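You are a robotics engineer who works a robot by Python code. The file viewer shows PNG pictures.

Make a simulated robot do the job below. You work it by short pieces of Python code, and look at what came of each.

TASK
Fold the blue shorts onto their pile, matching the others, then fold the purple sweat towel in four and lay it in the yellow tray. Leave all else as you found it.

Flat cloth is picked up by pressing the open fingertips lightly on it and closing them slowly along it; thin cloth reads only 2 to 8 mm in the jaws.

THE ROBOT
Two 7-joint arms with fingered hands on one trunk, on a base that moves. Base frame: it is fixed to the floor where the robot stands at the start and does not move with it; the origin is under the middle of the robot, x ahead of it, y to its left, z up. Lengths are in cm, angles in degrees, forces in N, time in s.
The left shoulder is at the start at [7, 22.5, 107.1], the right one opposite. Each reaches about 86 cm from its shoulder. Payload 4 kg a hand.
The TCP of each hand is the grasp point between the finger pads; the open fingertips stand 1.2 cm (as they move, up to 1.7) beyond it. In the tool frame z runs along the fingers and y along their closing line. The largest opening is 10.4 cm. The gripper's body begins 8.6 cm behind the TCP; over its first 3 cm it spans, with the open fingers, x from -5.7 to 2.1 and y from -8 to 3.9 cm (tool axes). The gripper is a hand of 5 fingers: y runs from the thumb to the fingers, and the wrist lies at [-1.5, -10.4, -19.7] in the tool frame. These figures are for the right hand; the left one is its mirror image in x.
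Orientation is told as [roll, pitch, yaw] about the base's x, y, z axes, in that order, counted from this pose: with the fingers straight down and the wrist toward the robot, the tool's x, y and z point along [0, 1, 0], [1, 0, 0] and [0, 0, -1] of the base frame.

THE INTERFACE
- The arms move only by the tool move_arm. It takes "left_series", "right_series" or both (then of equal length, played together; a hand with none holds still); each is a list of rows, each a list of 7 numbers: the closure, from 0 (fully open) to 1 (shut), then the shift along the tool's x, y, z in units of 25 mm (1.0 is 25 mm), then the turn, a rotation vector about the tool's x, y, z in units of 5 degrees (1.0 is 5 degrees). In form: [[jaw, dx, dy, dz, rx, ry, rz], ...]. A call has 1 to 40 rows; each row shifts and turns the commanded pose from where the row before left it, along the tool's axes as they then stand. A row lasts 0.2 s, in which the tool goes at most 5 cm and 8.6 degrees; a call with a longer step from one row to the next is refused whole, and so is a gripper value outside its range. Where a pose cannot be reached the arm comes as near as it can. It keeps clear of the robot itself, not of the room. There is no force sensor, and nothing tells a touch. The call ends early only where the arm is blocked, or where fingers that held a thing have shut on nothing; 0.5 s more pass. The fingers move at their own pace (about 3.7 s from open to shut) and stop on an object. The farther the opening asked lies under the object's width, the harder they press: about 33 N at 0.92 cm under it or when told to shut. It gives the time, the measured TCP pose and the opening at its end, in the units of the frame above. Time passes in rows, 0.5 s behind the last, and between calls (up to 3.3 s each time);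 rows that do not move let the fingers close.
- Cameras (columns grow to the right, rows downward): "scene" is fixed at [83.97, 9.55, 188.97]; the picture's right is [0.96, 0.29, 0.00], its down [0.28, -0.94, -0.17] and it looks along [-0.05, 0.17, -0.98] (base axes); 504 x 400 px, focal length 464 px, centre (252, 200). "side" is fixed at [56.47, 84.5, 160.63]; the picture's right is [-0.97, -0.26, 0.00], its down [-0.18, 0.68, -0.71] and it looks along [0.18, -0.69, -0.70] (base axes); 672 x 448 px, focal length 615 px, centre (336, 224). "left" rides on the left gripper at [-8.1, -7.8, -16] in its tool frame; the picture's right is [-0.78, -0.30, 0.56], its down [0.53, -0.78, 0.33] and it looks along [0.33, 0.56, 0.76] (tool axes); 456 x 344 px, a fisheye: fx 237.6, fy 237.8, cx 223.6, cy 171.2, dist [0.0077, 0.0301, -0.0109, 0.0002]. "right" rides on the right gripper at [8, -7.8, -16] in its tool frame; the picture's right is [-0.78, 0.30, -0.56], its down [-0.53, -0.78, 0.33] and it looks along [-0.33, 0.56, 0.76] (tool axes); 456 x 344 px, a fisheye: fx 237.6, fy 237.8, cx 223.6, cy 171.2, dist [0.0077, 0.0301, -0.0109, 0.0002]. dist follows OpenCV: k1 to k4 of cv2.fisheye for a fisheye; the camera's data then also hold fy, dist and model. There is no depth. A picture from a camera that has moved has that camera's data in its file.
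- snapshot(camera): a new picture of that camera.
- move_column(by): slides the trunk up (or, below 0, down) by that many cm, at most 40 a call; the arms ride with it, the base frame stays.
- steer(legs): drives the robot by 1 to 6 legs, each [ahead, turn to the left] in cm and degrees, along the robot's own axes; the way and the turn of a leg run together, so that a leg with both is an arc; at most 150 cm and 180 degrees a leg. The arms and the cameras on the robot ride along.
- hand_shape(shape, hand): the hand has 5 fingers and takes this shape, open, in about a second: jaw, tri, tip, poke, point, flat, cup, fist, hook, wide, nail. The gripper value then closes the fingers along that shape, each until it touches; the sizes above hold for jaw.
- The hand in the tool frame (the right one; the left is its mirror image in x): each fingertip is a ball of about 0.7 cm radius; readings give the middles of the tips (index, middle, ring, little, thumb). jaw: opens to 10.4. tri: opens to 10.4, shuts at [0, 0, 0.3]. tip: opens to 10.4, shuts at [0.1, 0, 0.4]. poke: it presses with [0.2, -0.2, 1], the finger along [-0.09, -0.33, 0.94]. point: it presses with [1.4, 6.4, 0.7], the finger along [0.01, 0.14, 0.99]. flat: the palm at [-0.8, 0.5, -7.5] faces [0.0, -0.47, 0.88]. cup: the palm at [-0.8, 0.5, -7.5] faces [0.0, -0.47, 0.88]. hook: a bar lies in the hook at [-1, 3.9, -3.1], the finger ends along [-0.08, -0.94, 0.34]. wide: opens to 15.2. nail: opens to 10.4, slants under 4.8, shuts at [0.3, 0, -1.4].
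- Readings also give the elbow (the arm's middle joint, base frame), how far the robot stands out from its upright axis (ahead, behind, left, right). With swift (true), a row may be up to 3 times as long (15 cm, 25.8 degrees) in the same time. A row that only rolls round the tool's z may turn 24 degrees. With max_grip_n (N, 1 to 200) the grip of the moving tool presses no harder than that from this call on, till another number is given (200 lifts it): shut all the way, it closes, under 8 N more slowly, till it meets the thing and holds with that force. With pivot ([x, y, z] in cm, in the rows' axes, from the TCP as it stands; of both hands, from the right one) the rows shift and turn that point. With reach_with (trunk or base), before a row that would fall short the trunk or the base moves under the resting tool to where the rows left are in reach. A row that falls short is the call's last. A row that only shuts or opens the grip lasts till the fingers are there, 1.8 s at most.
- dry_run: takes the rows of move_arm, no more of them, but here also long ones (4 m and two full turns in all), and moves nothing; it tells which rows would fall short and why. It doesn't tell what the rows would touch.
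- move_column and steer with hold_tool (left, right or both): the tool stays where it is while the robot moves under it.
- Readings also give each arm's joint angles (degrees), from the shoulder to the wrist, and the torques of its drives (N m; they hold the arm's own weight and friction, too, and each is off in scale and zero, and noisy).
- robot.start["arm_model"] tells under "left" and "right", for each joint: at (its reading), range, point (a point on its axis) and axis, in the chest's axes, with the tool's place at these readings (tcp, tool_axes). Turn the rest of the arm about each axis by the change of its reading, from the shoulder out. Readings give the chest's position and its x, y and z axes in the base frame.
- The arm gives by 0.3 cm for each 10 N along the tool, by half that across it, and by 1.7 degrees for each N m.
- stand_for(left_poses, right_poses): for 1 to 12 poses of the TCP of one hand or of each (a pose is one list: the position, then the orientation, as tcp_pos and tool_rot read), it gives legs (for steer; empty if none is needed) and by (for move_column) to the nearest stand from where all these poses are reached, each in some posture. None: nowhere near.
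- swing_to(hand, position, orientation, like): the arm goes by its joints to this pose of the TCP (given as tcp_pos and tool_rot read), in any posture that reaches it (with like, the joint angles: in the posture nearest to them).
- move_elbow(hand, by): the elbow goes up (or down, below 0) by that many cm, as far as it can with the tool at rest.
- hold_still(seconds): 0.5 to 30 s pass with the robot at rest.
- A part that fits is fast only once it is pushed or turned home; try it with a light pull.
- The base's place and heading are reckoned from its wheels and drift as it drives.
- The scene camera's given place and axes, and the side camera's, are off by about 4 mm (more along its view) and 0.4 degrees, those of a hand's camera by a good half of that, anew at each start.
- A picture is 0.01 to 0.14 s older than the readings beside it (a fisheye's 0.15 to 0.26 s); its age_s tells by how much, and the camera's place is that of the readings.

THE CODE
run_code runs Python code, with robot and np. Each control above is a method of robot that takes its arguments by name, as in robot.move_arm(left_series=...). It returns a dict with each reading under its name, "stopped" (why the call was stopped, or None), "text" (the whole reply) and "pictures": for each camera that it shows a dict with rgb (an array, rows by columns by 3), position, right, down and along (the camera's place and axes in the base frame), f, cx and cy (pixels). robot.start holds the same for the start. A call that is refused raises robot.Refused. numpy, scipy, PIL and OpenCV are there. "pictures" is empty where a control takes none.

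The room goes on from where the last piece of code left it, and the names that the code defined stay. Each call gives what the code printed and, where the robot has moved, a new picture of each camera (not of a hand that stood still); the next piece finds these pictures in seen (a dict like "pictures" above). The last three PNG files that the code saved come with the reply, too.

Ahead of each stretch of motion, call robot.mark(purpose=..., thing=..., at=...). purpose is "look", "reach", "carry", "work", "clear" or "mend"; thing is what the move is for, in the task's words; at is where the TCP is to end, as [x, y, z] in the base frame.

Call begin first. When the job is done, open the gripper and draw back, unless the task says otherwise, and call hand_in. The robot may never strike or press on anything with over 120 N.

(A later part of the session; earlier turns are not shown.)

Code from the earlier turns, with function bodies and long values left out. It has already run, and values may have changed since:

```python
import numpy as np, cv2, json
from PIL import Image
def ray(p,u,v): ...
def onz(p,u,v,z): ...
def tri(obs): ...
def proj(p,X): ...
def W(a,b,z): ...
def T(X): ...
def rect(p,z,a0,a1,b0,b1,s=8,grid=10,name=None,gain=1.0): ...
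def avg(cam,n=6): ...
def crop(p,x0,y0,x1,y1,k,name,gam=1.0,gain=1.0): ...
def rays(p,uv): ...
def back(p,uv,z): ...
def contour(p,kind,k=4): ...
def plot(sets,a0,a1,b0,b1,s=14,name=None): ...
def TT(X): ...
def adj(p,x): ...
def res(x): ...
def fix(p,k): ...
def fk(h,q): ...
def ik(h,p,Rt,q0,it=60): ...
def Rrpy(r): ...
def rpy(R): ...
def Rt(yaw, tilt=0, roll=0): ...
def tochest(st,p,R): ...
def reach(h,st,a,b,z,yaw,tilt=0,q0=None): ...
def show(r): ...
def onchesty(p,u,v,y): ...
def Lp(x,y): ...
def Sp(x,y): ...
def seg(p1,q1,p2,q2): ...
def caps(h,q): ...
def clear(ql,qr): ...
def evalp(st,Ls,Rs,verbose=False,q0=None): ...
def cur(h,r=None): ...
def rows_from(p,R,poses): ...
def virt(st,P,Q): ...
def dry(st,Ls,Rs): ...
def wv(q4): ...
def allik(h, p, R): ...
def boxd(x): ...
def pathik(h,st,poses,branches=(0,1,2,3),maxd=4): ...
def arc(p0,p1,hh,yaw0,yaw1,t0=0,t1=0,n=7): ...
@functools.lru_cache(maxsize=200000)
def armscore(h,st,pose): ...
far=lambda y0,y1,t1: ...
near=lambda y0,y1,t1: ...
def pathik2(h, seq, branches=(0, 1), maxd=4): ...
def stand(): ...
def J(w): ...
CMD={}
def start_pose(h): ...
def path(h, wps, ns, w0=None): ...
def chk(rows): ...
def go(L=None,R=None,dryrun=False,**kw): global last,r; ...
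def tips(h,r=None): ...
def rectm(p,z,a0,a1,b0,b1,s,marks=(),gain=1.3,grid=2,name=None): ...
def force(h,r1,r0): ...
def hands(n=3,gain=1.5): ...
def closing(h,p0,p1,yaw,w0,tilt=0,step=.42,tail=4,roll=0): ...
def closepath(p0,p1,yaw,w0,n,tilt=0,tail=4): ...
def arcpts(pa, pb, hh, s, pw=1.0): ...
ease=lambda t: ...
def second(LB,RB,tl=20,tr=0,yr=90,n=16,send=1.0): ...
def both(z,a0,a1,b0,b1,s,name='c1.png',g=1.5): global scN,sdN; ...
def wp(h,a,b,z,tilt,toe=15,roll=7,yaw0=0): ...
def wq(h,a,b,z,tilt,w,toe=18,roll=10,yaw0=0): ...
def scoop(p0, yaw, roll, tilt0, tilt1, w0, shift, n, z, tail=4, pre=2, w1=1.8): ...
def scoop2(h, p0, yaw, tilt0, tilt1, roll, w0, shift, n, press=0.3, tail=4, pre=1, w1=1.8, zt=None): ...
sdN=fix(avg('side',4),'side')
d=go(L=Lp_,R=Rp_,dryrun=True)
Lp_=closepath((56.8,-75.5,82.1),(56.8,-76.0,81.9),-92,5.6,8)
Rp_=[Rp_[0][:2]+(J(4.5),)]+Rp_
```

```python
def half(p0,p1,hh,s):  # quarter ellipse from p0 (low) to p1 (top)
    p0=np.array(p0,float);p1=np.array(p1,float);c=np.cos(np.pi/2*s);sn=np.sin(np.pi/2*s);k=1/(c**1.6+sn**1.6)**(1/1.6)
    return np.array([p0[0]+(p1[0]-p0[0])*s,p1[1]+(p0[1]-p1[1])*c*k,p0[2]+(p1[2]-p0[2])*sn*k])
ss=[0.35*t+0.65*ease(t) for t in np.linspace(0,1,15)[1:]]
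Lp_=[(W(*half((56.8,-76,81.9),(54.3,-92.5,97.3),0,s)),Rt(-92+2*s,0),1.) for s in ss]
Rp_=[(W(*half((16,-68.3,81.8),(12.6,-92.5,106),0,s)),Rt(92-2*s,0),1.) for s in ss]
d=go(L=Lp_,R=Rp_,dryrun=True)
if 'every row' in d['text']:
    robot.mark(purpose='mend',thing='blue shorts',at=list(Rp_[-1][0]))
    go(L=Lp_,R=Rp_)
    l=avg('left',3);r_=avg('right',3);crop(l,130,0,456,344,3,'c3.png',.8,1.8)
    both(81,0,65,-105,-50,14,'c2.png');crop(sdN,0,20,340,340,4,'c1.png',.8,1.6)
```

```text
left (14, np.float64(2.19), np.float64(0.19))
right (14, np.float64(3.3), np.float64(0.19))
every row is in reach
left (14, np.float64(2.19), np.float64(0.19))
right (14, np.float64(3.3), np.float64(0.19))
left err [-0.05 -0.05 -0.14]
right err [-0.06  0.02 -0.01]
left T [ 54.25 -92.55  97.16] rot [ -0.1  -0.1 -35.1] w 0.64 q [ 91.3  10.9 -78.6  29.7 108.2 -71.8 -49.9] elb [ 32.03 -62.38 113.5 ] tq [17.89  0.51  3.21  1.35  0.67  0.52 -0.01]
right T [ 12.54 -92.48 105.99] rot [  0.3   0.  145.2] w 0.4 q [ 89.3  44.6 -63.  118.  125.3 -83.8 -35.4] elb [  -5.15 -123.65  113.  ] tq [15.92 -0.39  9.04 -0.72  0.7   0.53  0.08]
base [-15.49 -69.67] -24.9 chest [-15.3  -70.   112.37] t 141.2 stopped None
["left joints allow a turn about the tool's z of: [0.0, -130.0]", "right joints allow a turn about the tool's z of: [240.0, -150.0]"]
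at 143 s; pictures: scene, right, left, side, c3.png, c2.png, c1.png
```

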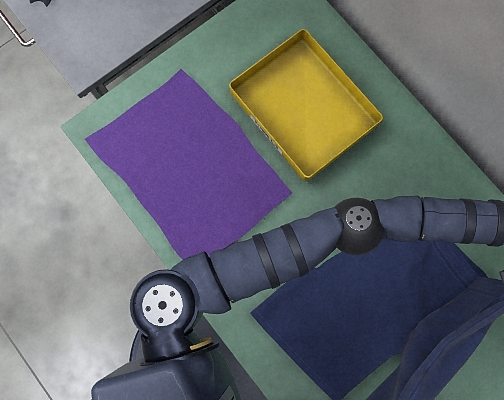

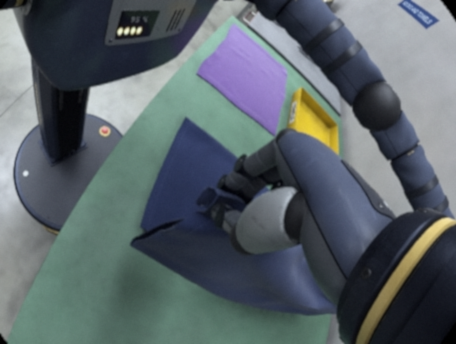

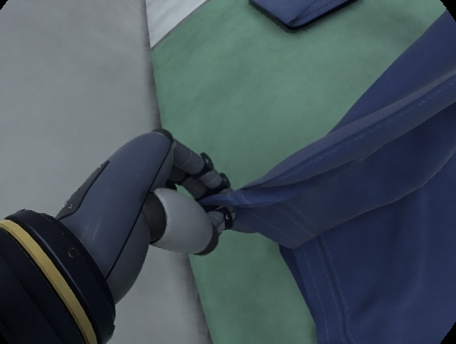

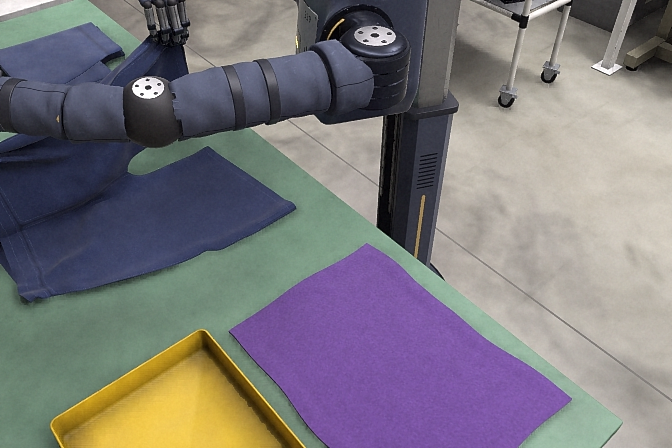

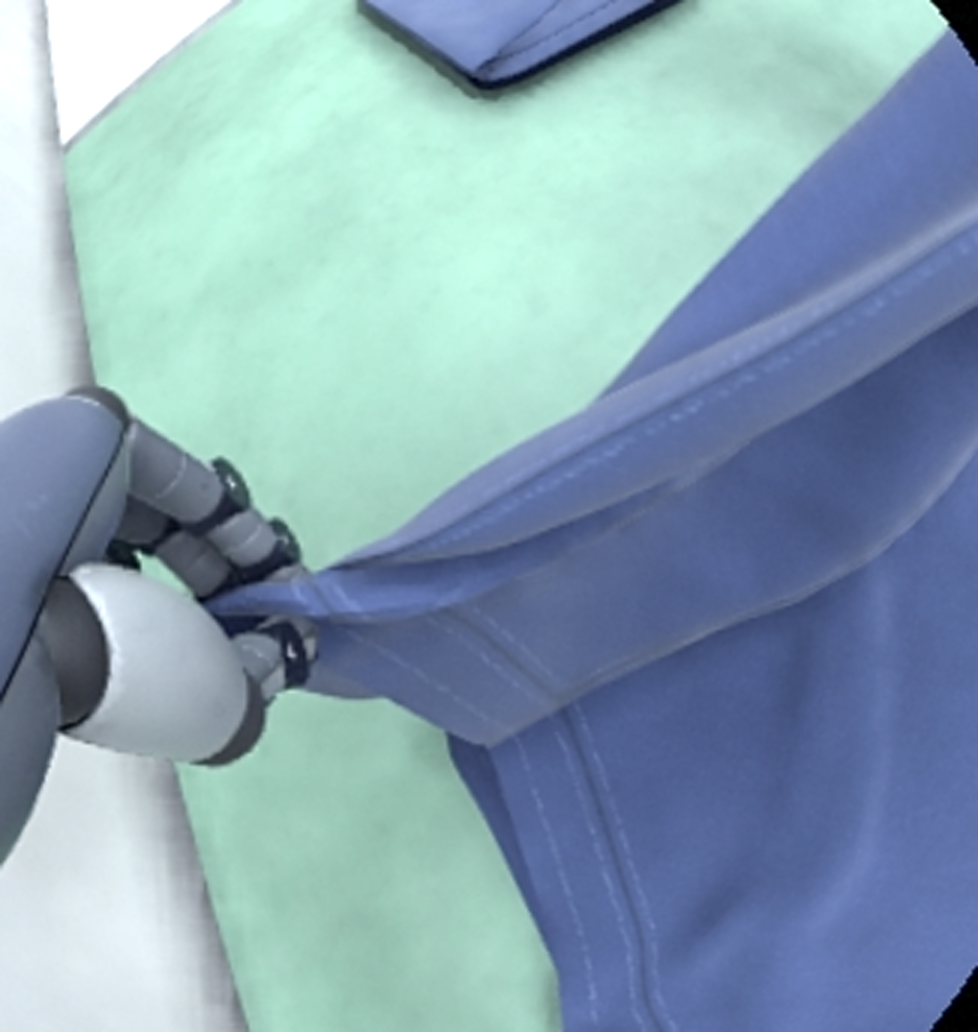

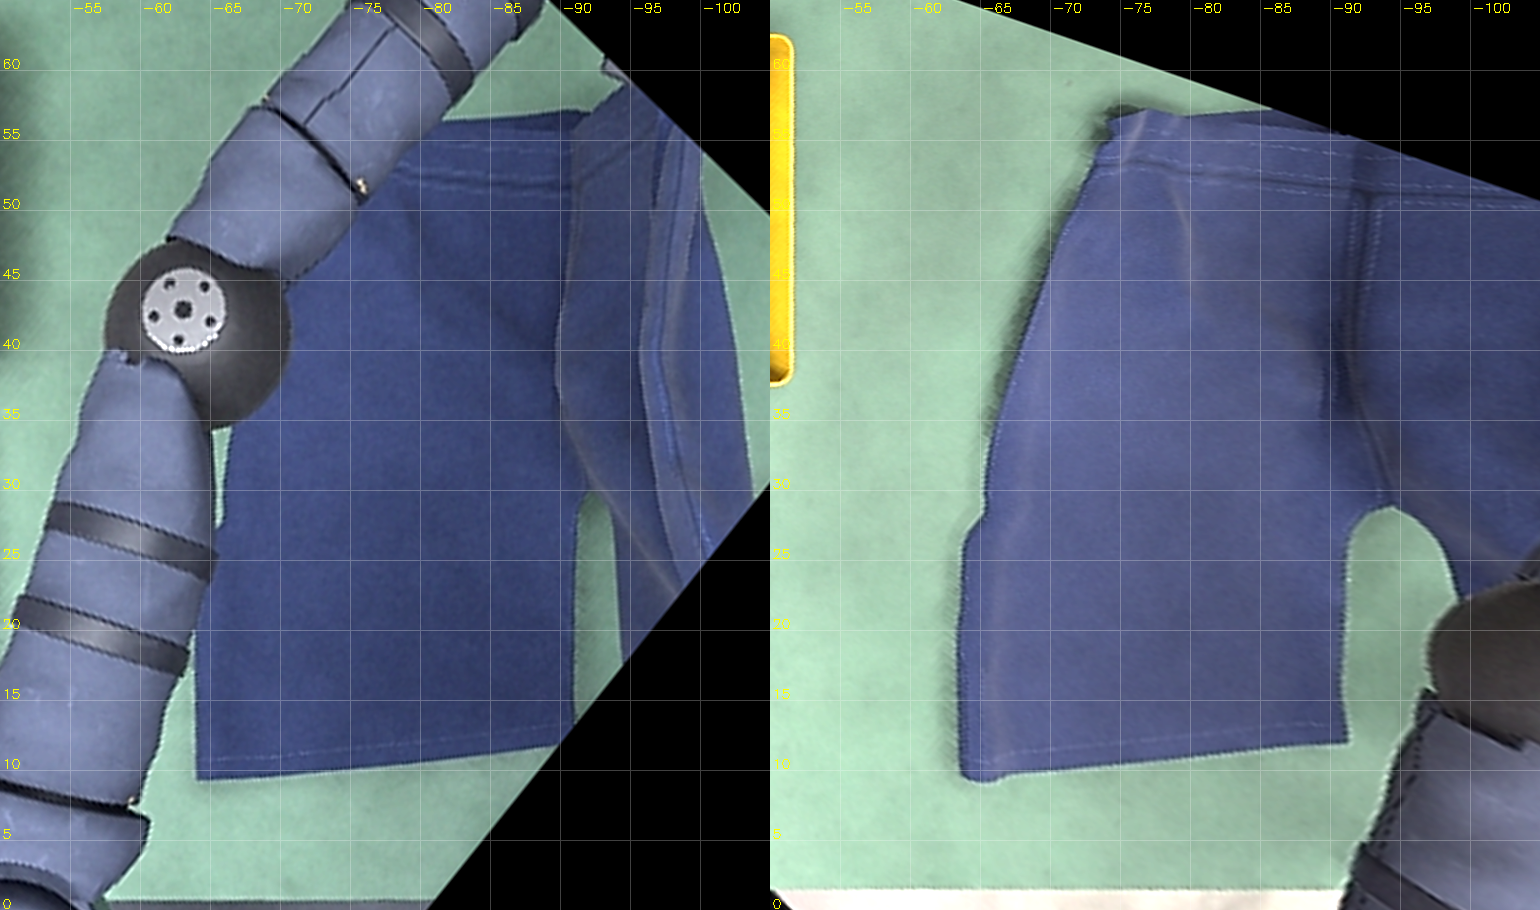

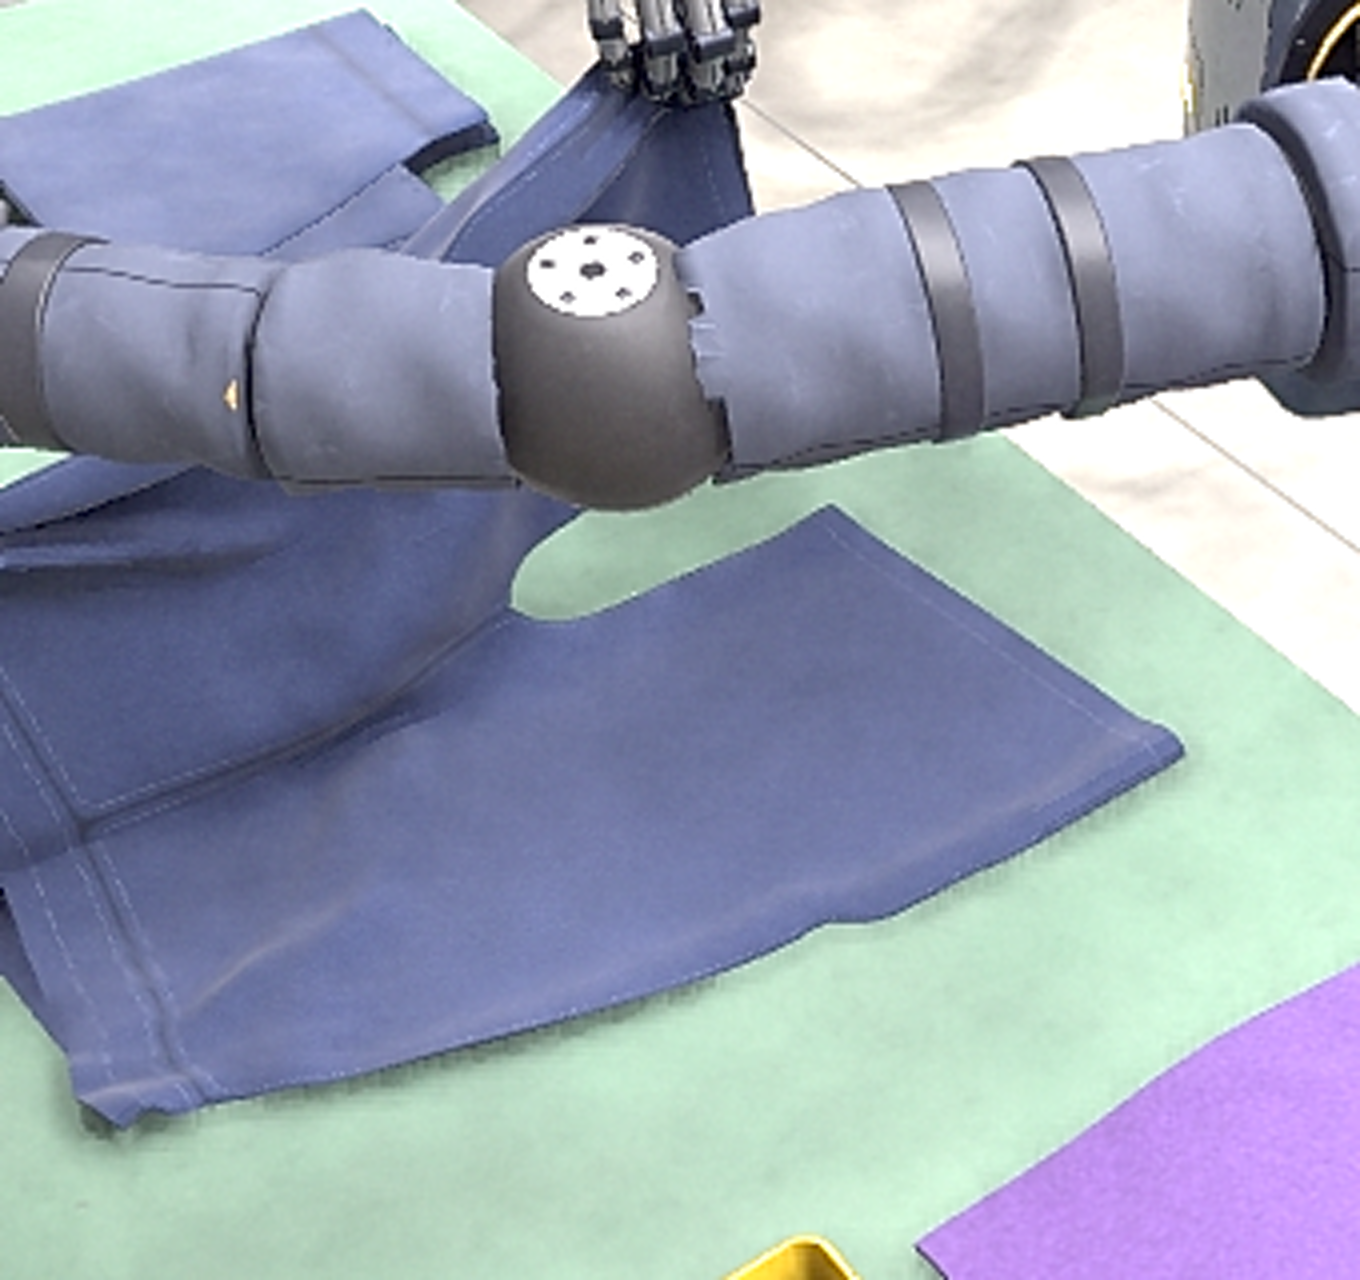

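```python
def down(tl,tr,yr=90,zl=84.0,zr=84.4,n=17,eL=(52.9,-74.6),eR=(11.7,-66.0)):
    ss=[0.35*t+0.65*ease(t) for t in np.linspace(0,1,n+1)[1:]]
    tt=lambda s:min(1,s*1.5)
    Lp=[(W(*half((*eL,zl),(54.3,-92.5,97.3),0,1-s)),Rt(-90+3*s,tl*tt(s)),1.) for s in ss]
    Rp=[(W(*half((*eR,zr),(12.6,-92.5,106),0,1-s)),Rt(90+(yr-90)*s,tr*tt(s)),1.) for s in ss]
    return Lp,Rp
for tl,tr,yr in[(30,-30,90),(30,-25,90),(30,-20,90),(30,-25,100)]:
    Lp_,Rp_=down(tl,tr,yr);print(tl,tr,yr);d=go(L=Lp_,R=Rp_,dryrun=True)
```

```text
30 -30 90
left (17, np.float64(1.8), np.float64(3.51))
right (17, np.float64(2.74), np.float64(3.5))
every row is in reach
30 -25 90
left (17, np.float64(1.8), np.float64(3.51))
right (17, np.float64(2.74), np.float64(2.92))
every row is in reach
30 -20 90
left (17, np.float64(1.8), np.float64(3.51))
right (17, np.float64(2.74), np.float64(2.34))
every row is in reach
30 -25 100
left (17, np.float64(1.8), np.float64(3.51))
right (17, np.float64(2.74), np.float64(3.02))
every row is in reach
at 143 s; pictures: scene, side
```

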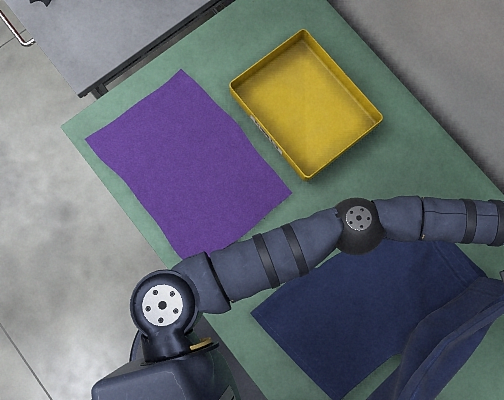

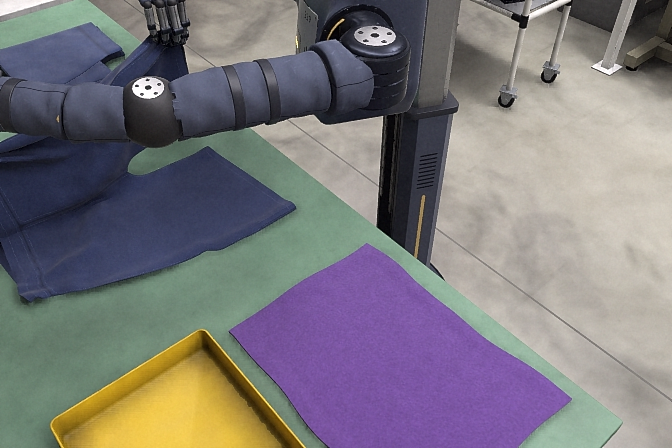

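```python
Lp_,Rp_=down(30,-30,90)
robot.mark(purpose='work',thing='blue shorts',at=list(Rp_[-1][0]))
go(L=Lp_,R=Rp_)
l,r_=hands()
both(81,0,65,-105,-50,14,'c2.png');crop(sdN,0,120,340,340,4,'c1.png',.8,1.6)
```

```text
left (17, np.float64(1.8), np.float64(3.51))
right (17, np.float64(2.74), np.float64(3.5))
left err [-0.05 -0.06 -0.15]
right err [-0.03  0.07 -0.02]
left T [ 52.85 -74.66  83.85] rot [  0.1 -30.2 -32. ] w 0.46 q [ 54.4  50.  -59.1  67.4 134.5 -50.6 -79.2] elb [ 27.77 -38.55  99.9 ] tq [12.1   4.45  5.44  2.44  1.12  0.15 -0.02]
right T [ 11.67 -65.93  84.38] rot [  0.2  29.9 145.4] w 0.4 q [ 79.  -16.  -93.8 103.6  79.1 -84.7   4.9] elb [ 13.93 -96.27 106.1 ] tq [13.42 -2.22 10.68  1.93  0.18  0.31  0.13]
base [-15.49 -69.67] -24.9 chest [-15.29 -69.99 112.15] t 146.5 stopped None
["left joints allow a turn about the tool's z of: [70.0, -30.0]", "right joints allow a turn about the tool's z of: [30.0, -30.0]"]
at 147 s; pictures: scene, right, left, side, hands.png, c2.png, c1.png
```

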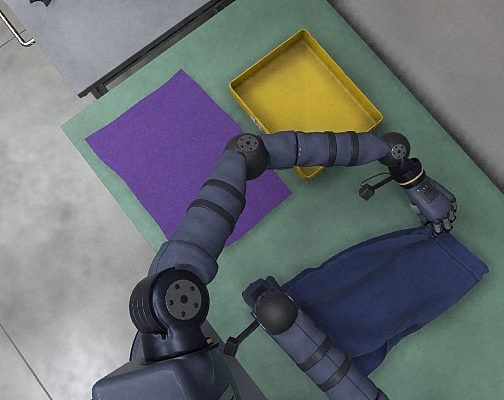

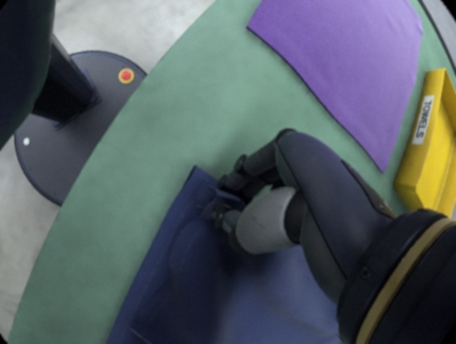

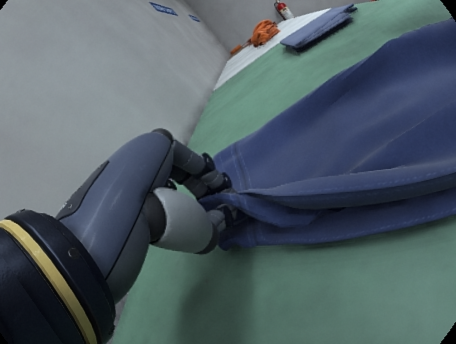

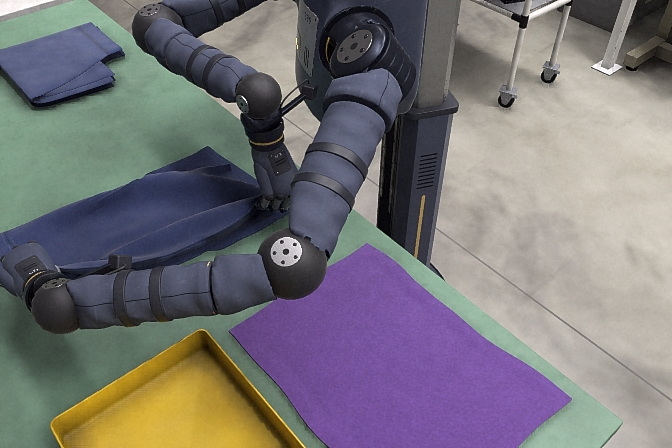

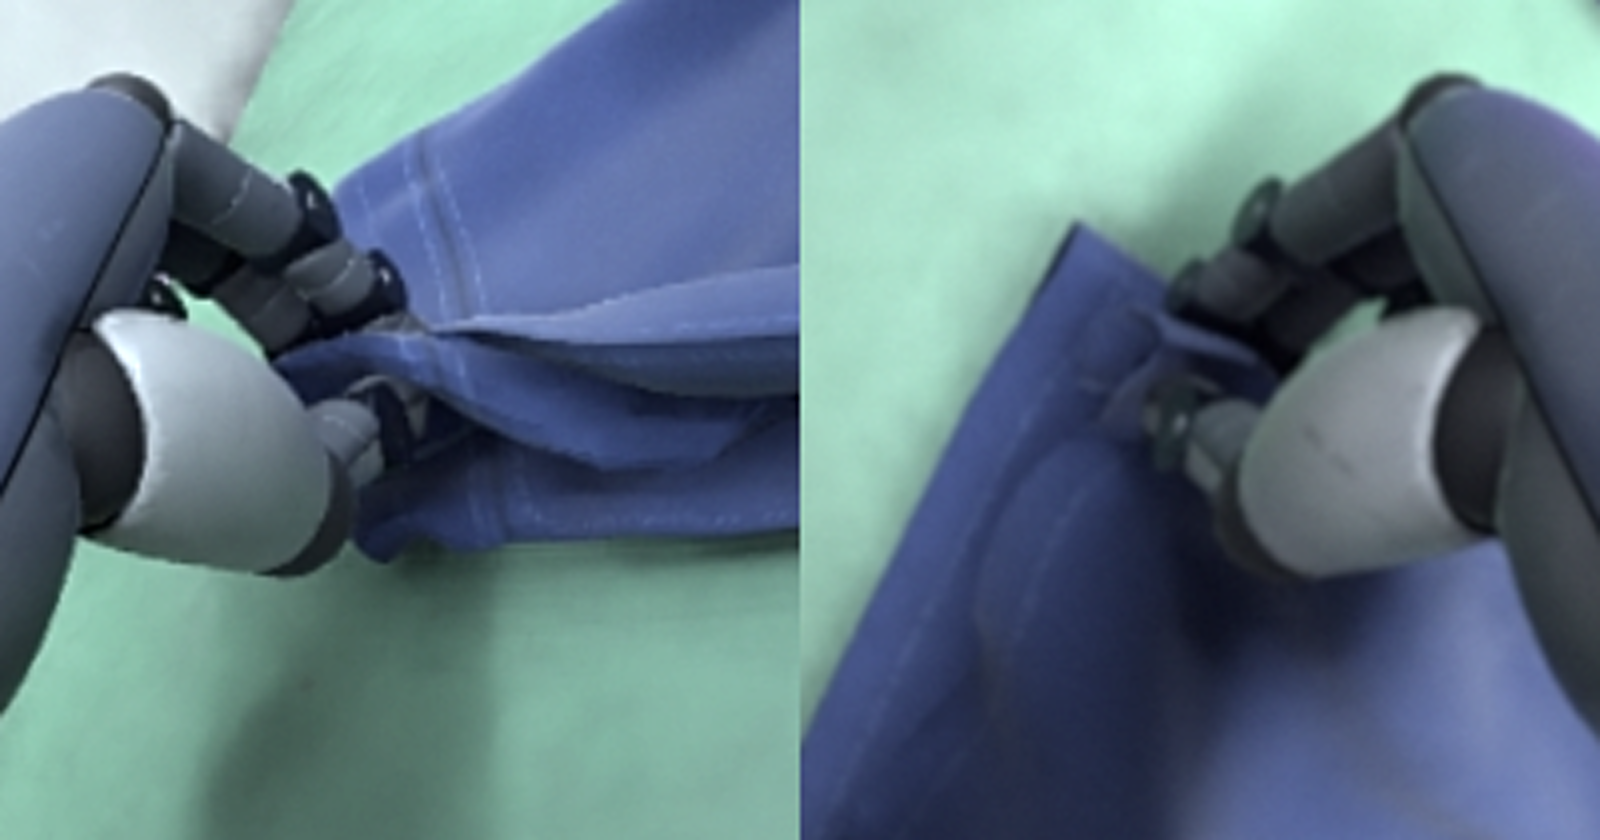

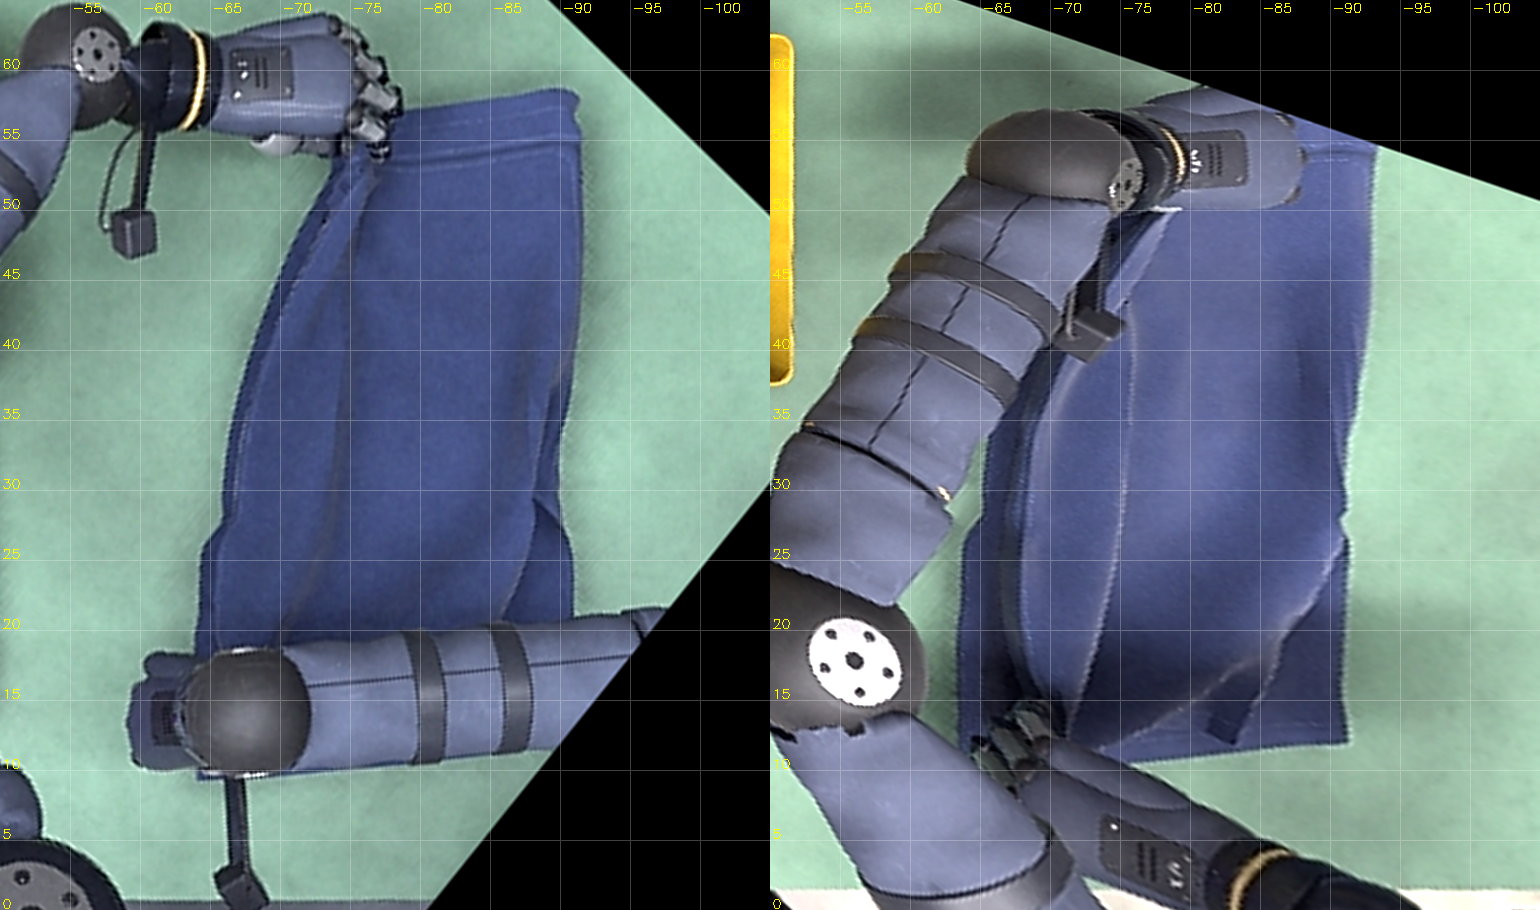

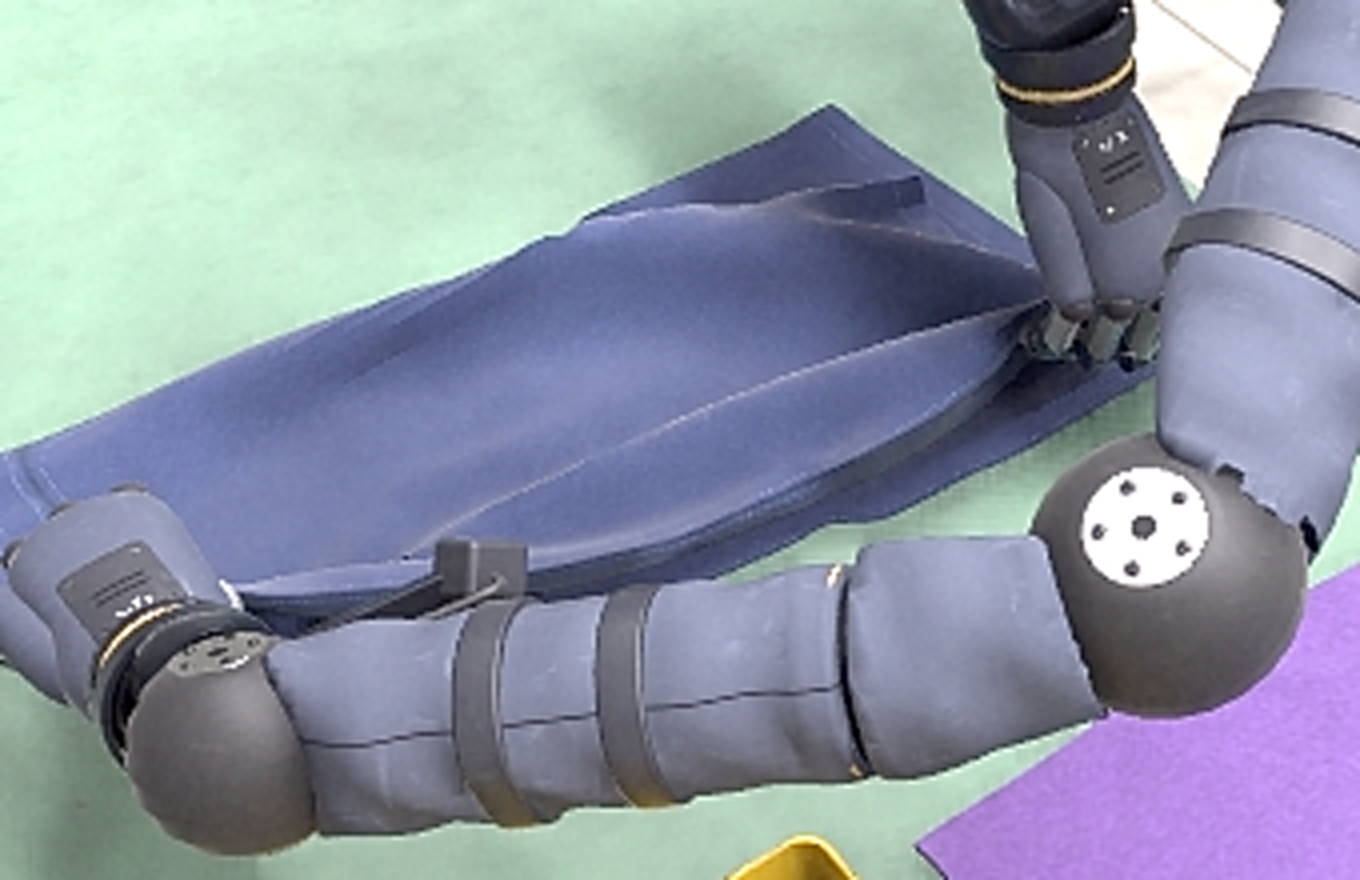

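```python
def lin(p0,p1,s): return np.array(p0,float)+(np.array(p1,float)-np.array(p0,float))*s
ss=[0.35*t+0.65*ease(t) for t in np.linspace(0,1,14)[1:]]
Lp_=[(W(*(lin((52.9,-74.6,84),(54,-92.5,97.3),s)+[0,0,2*np.sin(np.pi*s)])),Rt(-87-3*s,30-22*s),1.) for s in ss]
Rp_=[(W(*(lin((11.7,-66,84.4),(12.3,-96,105.5),s)+[0,0,4*np.sin(np.pi*s)])),Rt(90,-30+22*s),1.) for s in ss]
d=go(L=Lp_,R=Rp_,dryrun=True)
if 'every row' in d['text']:
    robot.mark(purpose='mend',thing='blue shorts',at=list(Rp_[-1][0]))
    go(L=Lp_,R=Rp_)
    r_=avg('right',3);crop(r_,60,80,360,340,4,'c3.png',.8,1.5)
    both(81,0,65,-105,-50,14,'c2.png');crop(sdN,0,20,340,340,4,'c1.png',.8,1.6)
```

```text
left (13, np.float64(2.35), np.float64(2.26))
right (13, np.float64(3.91), np.float64(2.24))
every row is in reach
left (13, np.float64(2.35), np.float64(2.26))
right (13, np.float64(3.91), np.float64(2.24))
left err [-0.03 -0.04 -0.15]
right err [-0.04  0.07  0.03]
left T [ 53.97 -92.54  97.15] rot [  0.2  -7.9 -34.9] w 0.44 q [ 88.2  18.3 -76.   41.6 110.6 -65.1 -48.1] elb [ 33.06 -58.25 111.6 ] tq [16.86  0.49  4.19  1.63  0.65  0.59 -0.02]
right T [ 12.26 -95.93 105.53] rot [  0.    8.1 145.2] w 0.4 q [ 84.3  42.7 -54.4 117.5 119.3 -96.1 -32.7] elb [  -4.35 -123.22  110.7 ] tq [15.84  0.37  9.12 -0.36  0.58  0.41  0.13]
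base [-15.49 -69.67] -24.9 chest [-15.29 -69.99 112.11] t 149.8 stopped None
["left joints allow a turn about the tool's z of: [10.0, -140.0]", "right joints allow a turn about the tool's z of: [240.0, -140.0]"]
at 152 s; pictures: scene, right, left, side, c3.png, c2.png, c1.png
```

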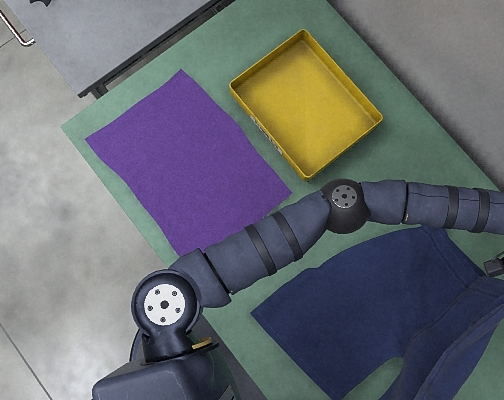

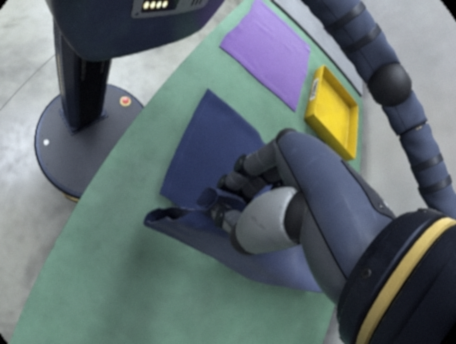

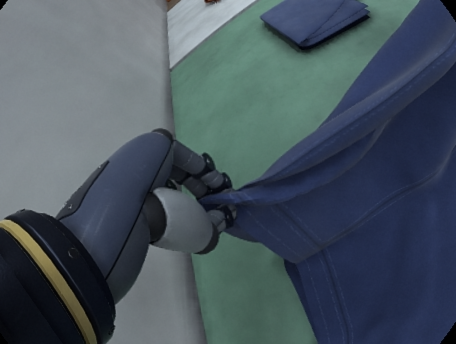

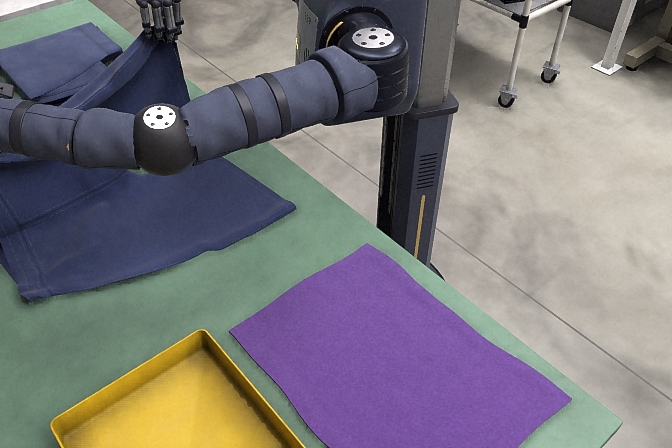

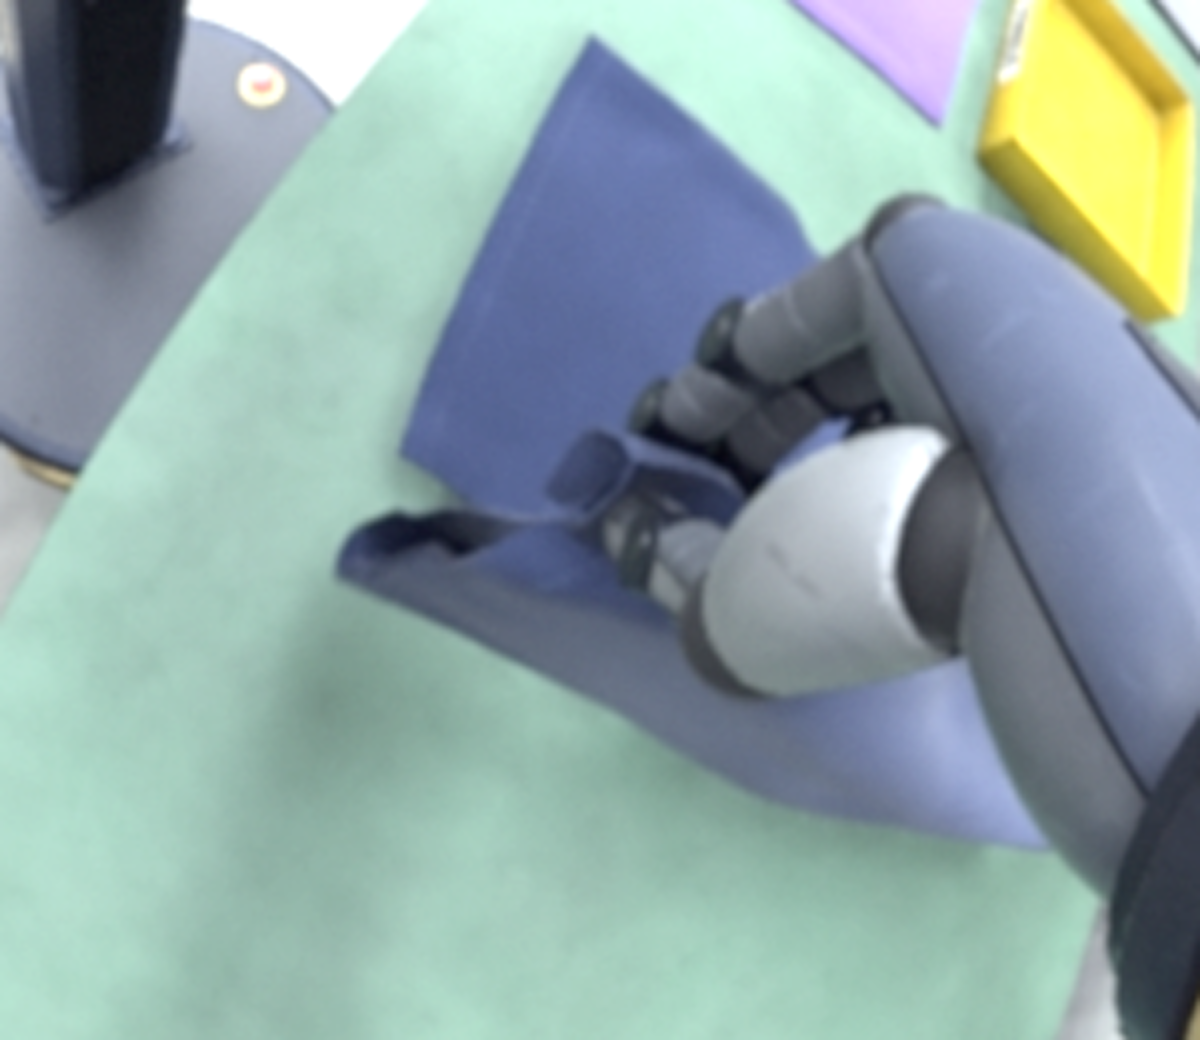

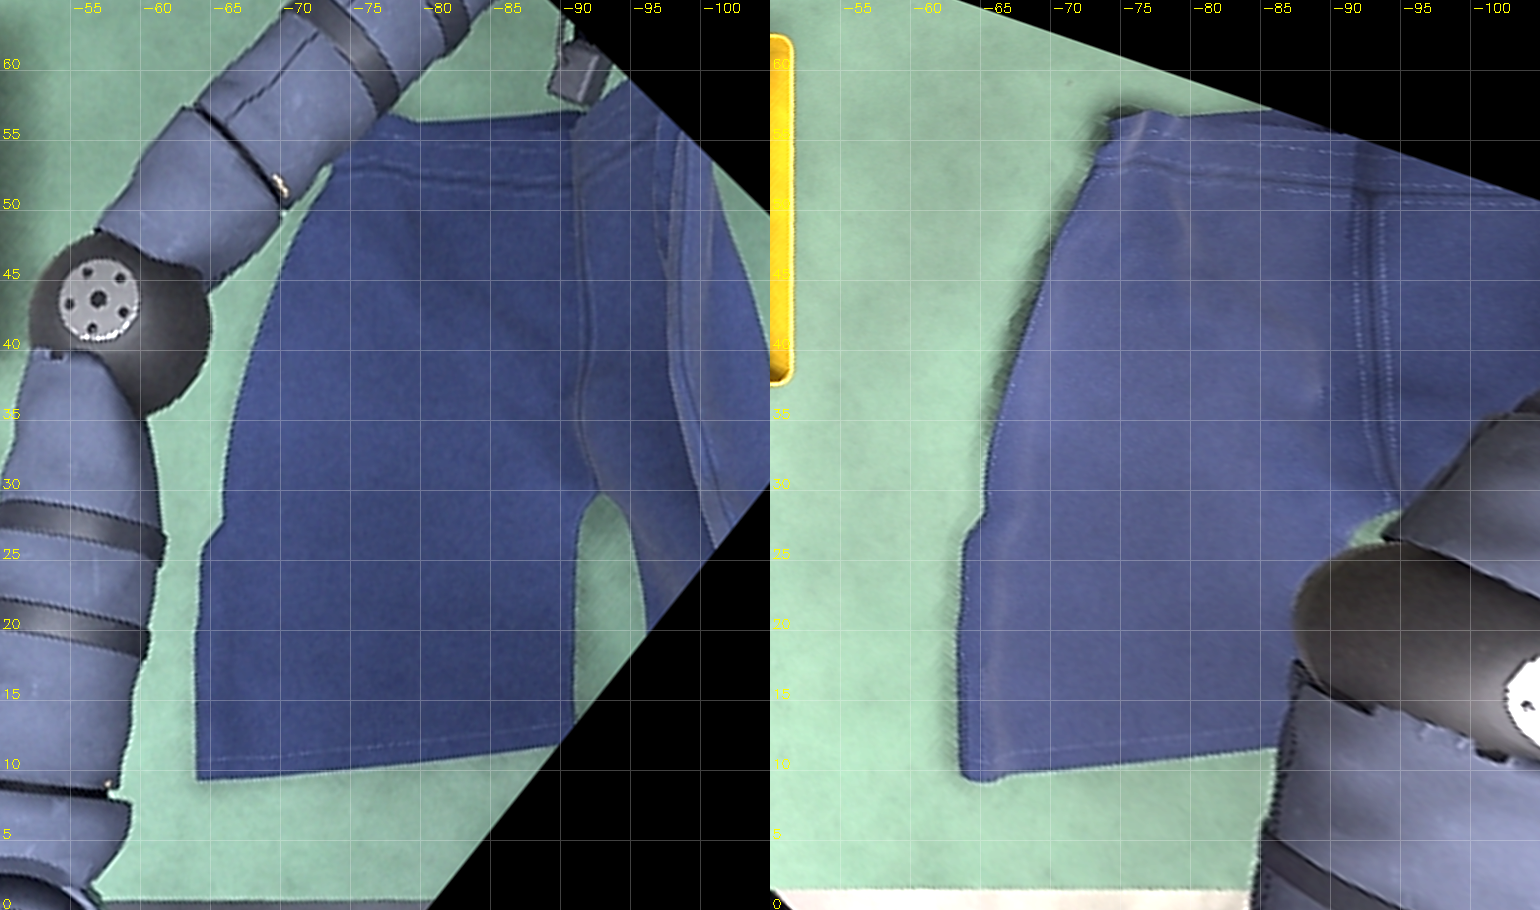

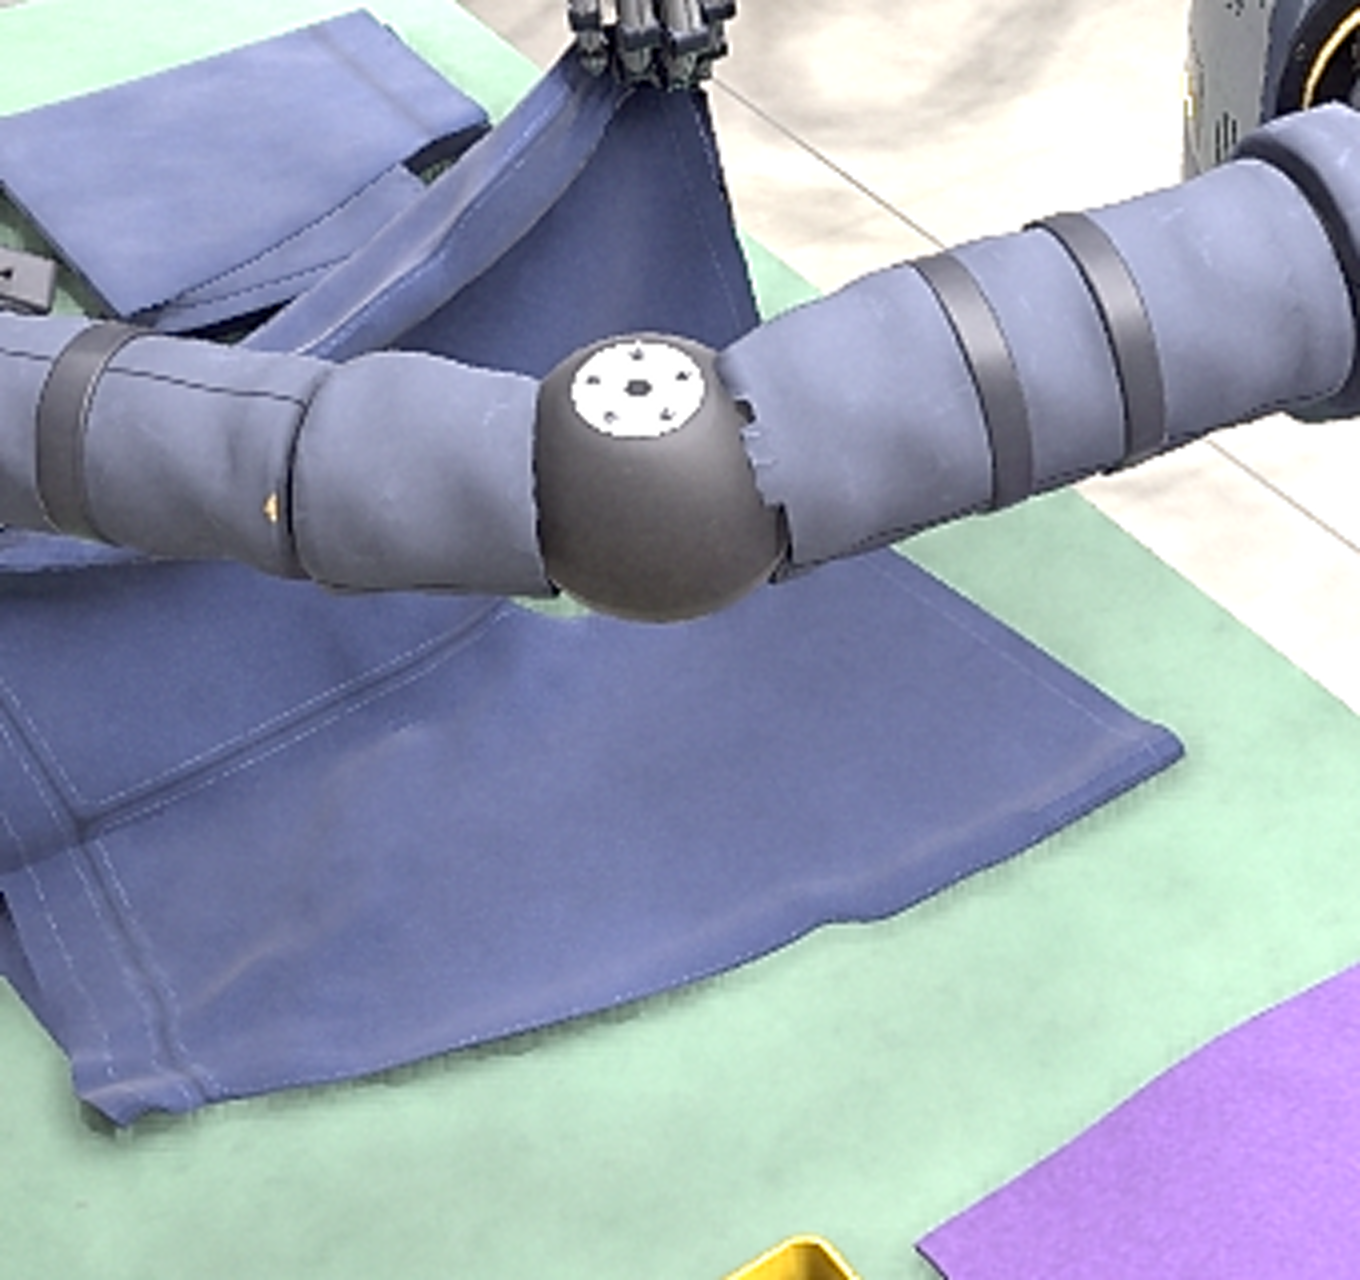

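```python
pin=cur('right')[0]
for z in[80.3,81,82,83,84,85]:
    X=onz(r_,338/4+60-.5,572/4+80-.5,z);print(z,T(X),round(np.linalg.norm(X-pin),1))
print(T(onz(r_,400/4+60-.5,452/4+80-.5,80.5)),T(onz(r_,592/4+60-.5,35/4+80-.5,80.7)))
```

```text
80.3 [ 11.31 -96.5   80.3 ] 25.3
81 [ 11.19 -96.58  81.  ] 24.6
82 [ 11.02 -96.7   82.  ] 23.6
83 [ 10.85 -96.82  83.  ] 22.6
84 [ 10.68 -96.94  84.  ] 21.6
85 [ 10.51 -97.06  85.  ] 20.6
[ 11.21 -90.33  80.5 ] [  8.6  -63.79  80.7 ]
at 152 s; pictures: none, as the robot has not moved
```

```python
Lp_=path('left',[(54,-91,96.3,-90,14,0,0),(53.6,-86,93,-89,24,0,0),(53.2,-80.3,88.5,-88,30,0,0),(52.9,-74.9,83.6,-87,30,0,0)],[4,4,4,5])
Rp_=path('right',[(12.3,-92.3,101.8,90,-14,0,0),(12.1,-84,96.3,90,-24,0,0),(11.8,-75,89.6,90,-30,0,0),(11.6,-66.8,83.8,90,-30,0,0)],[4,4,4,5])
d=go(L=Lp_,R=Rp_,dryrun=True)
if 'every row' in d['text']:
    robot.mark(purpose='work',thing='blue shorts',at=list(Rp_[-1][0]))
    go(L=Lp_,R=Rp_)
    l,r_=hands()
    both(81,0,65,-105,-50,14,'c2.png');crop(sdN,0,120,340,340,4,'c1.png',.8,1.6)
```

```text
left (17, np.float64(1.89), np.float64(2.51))
right (17, np.float64(2.96), np.float64(2.5))
every row is in reach
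left (17, np.float64(1.89), np.float64(2.51))
right (17, np.float64(2.96), np.float64(2.5))
left err [-0.03 -0.08 -0.2 ]
right err [-0.04  0.    0.  ]
left T [ 52.87 -74.98  83.4 ] rot [  0.1 -30.2 -32. ] w 0.22 q [ 52.9  48.9 -56.6  66.8 132.4 -51.1 -78.8] elb [ 27.69 -38.97  99.2 ] tq [12.99  4.31  5.18  2.6   0.97  0.14  0.05]
right T [ 11.56 -66.8   83.8 ] rot [ -0.2  30.1 145. ] w 0.4 q [ 75.6 -14.5 -92.9 105.   76.  -87.5   4.6] elb [ 13.45 -96.97 104.2 ] tq [13.44 -3.58 10.99  2.34  0.12  0.4   0.06]
base [-15.49 -69.67] -24.9 chest [-15.31 -70.03 112.14] t 155.5 stopped None
["left joints allow a turn about the tool's z of: [70.0, -30.0]", "right joints allow a turn about the tool's z of: [30.0, -40.0]"]
at 156 s; pictures: scene, right, left, side, hands.png, c2.png, c1.png
```

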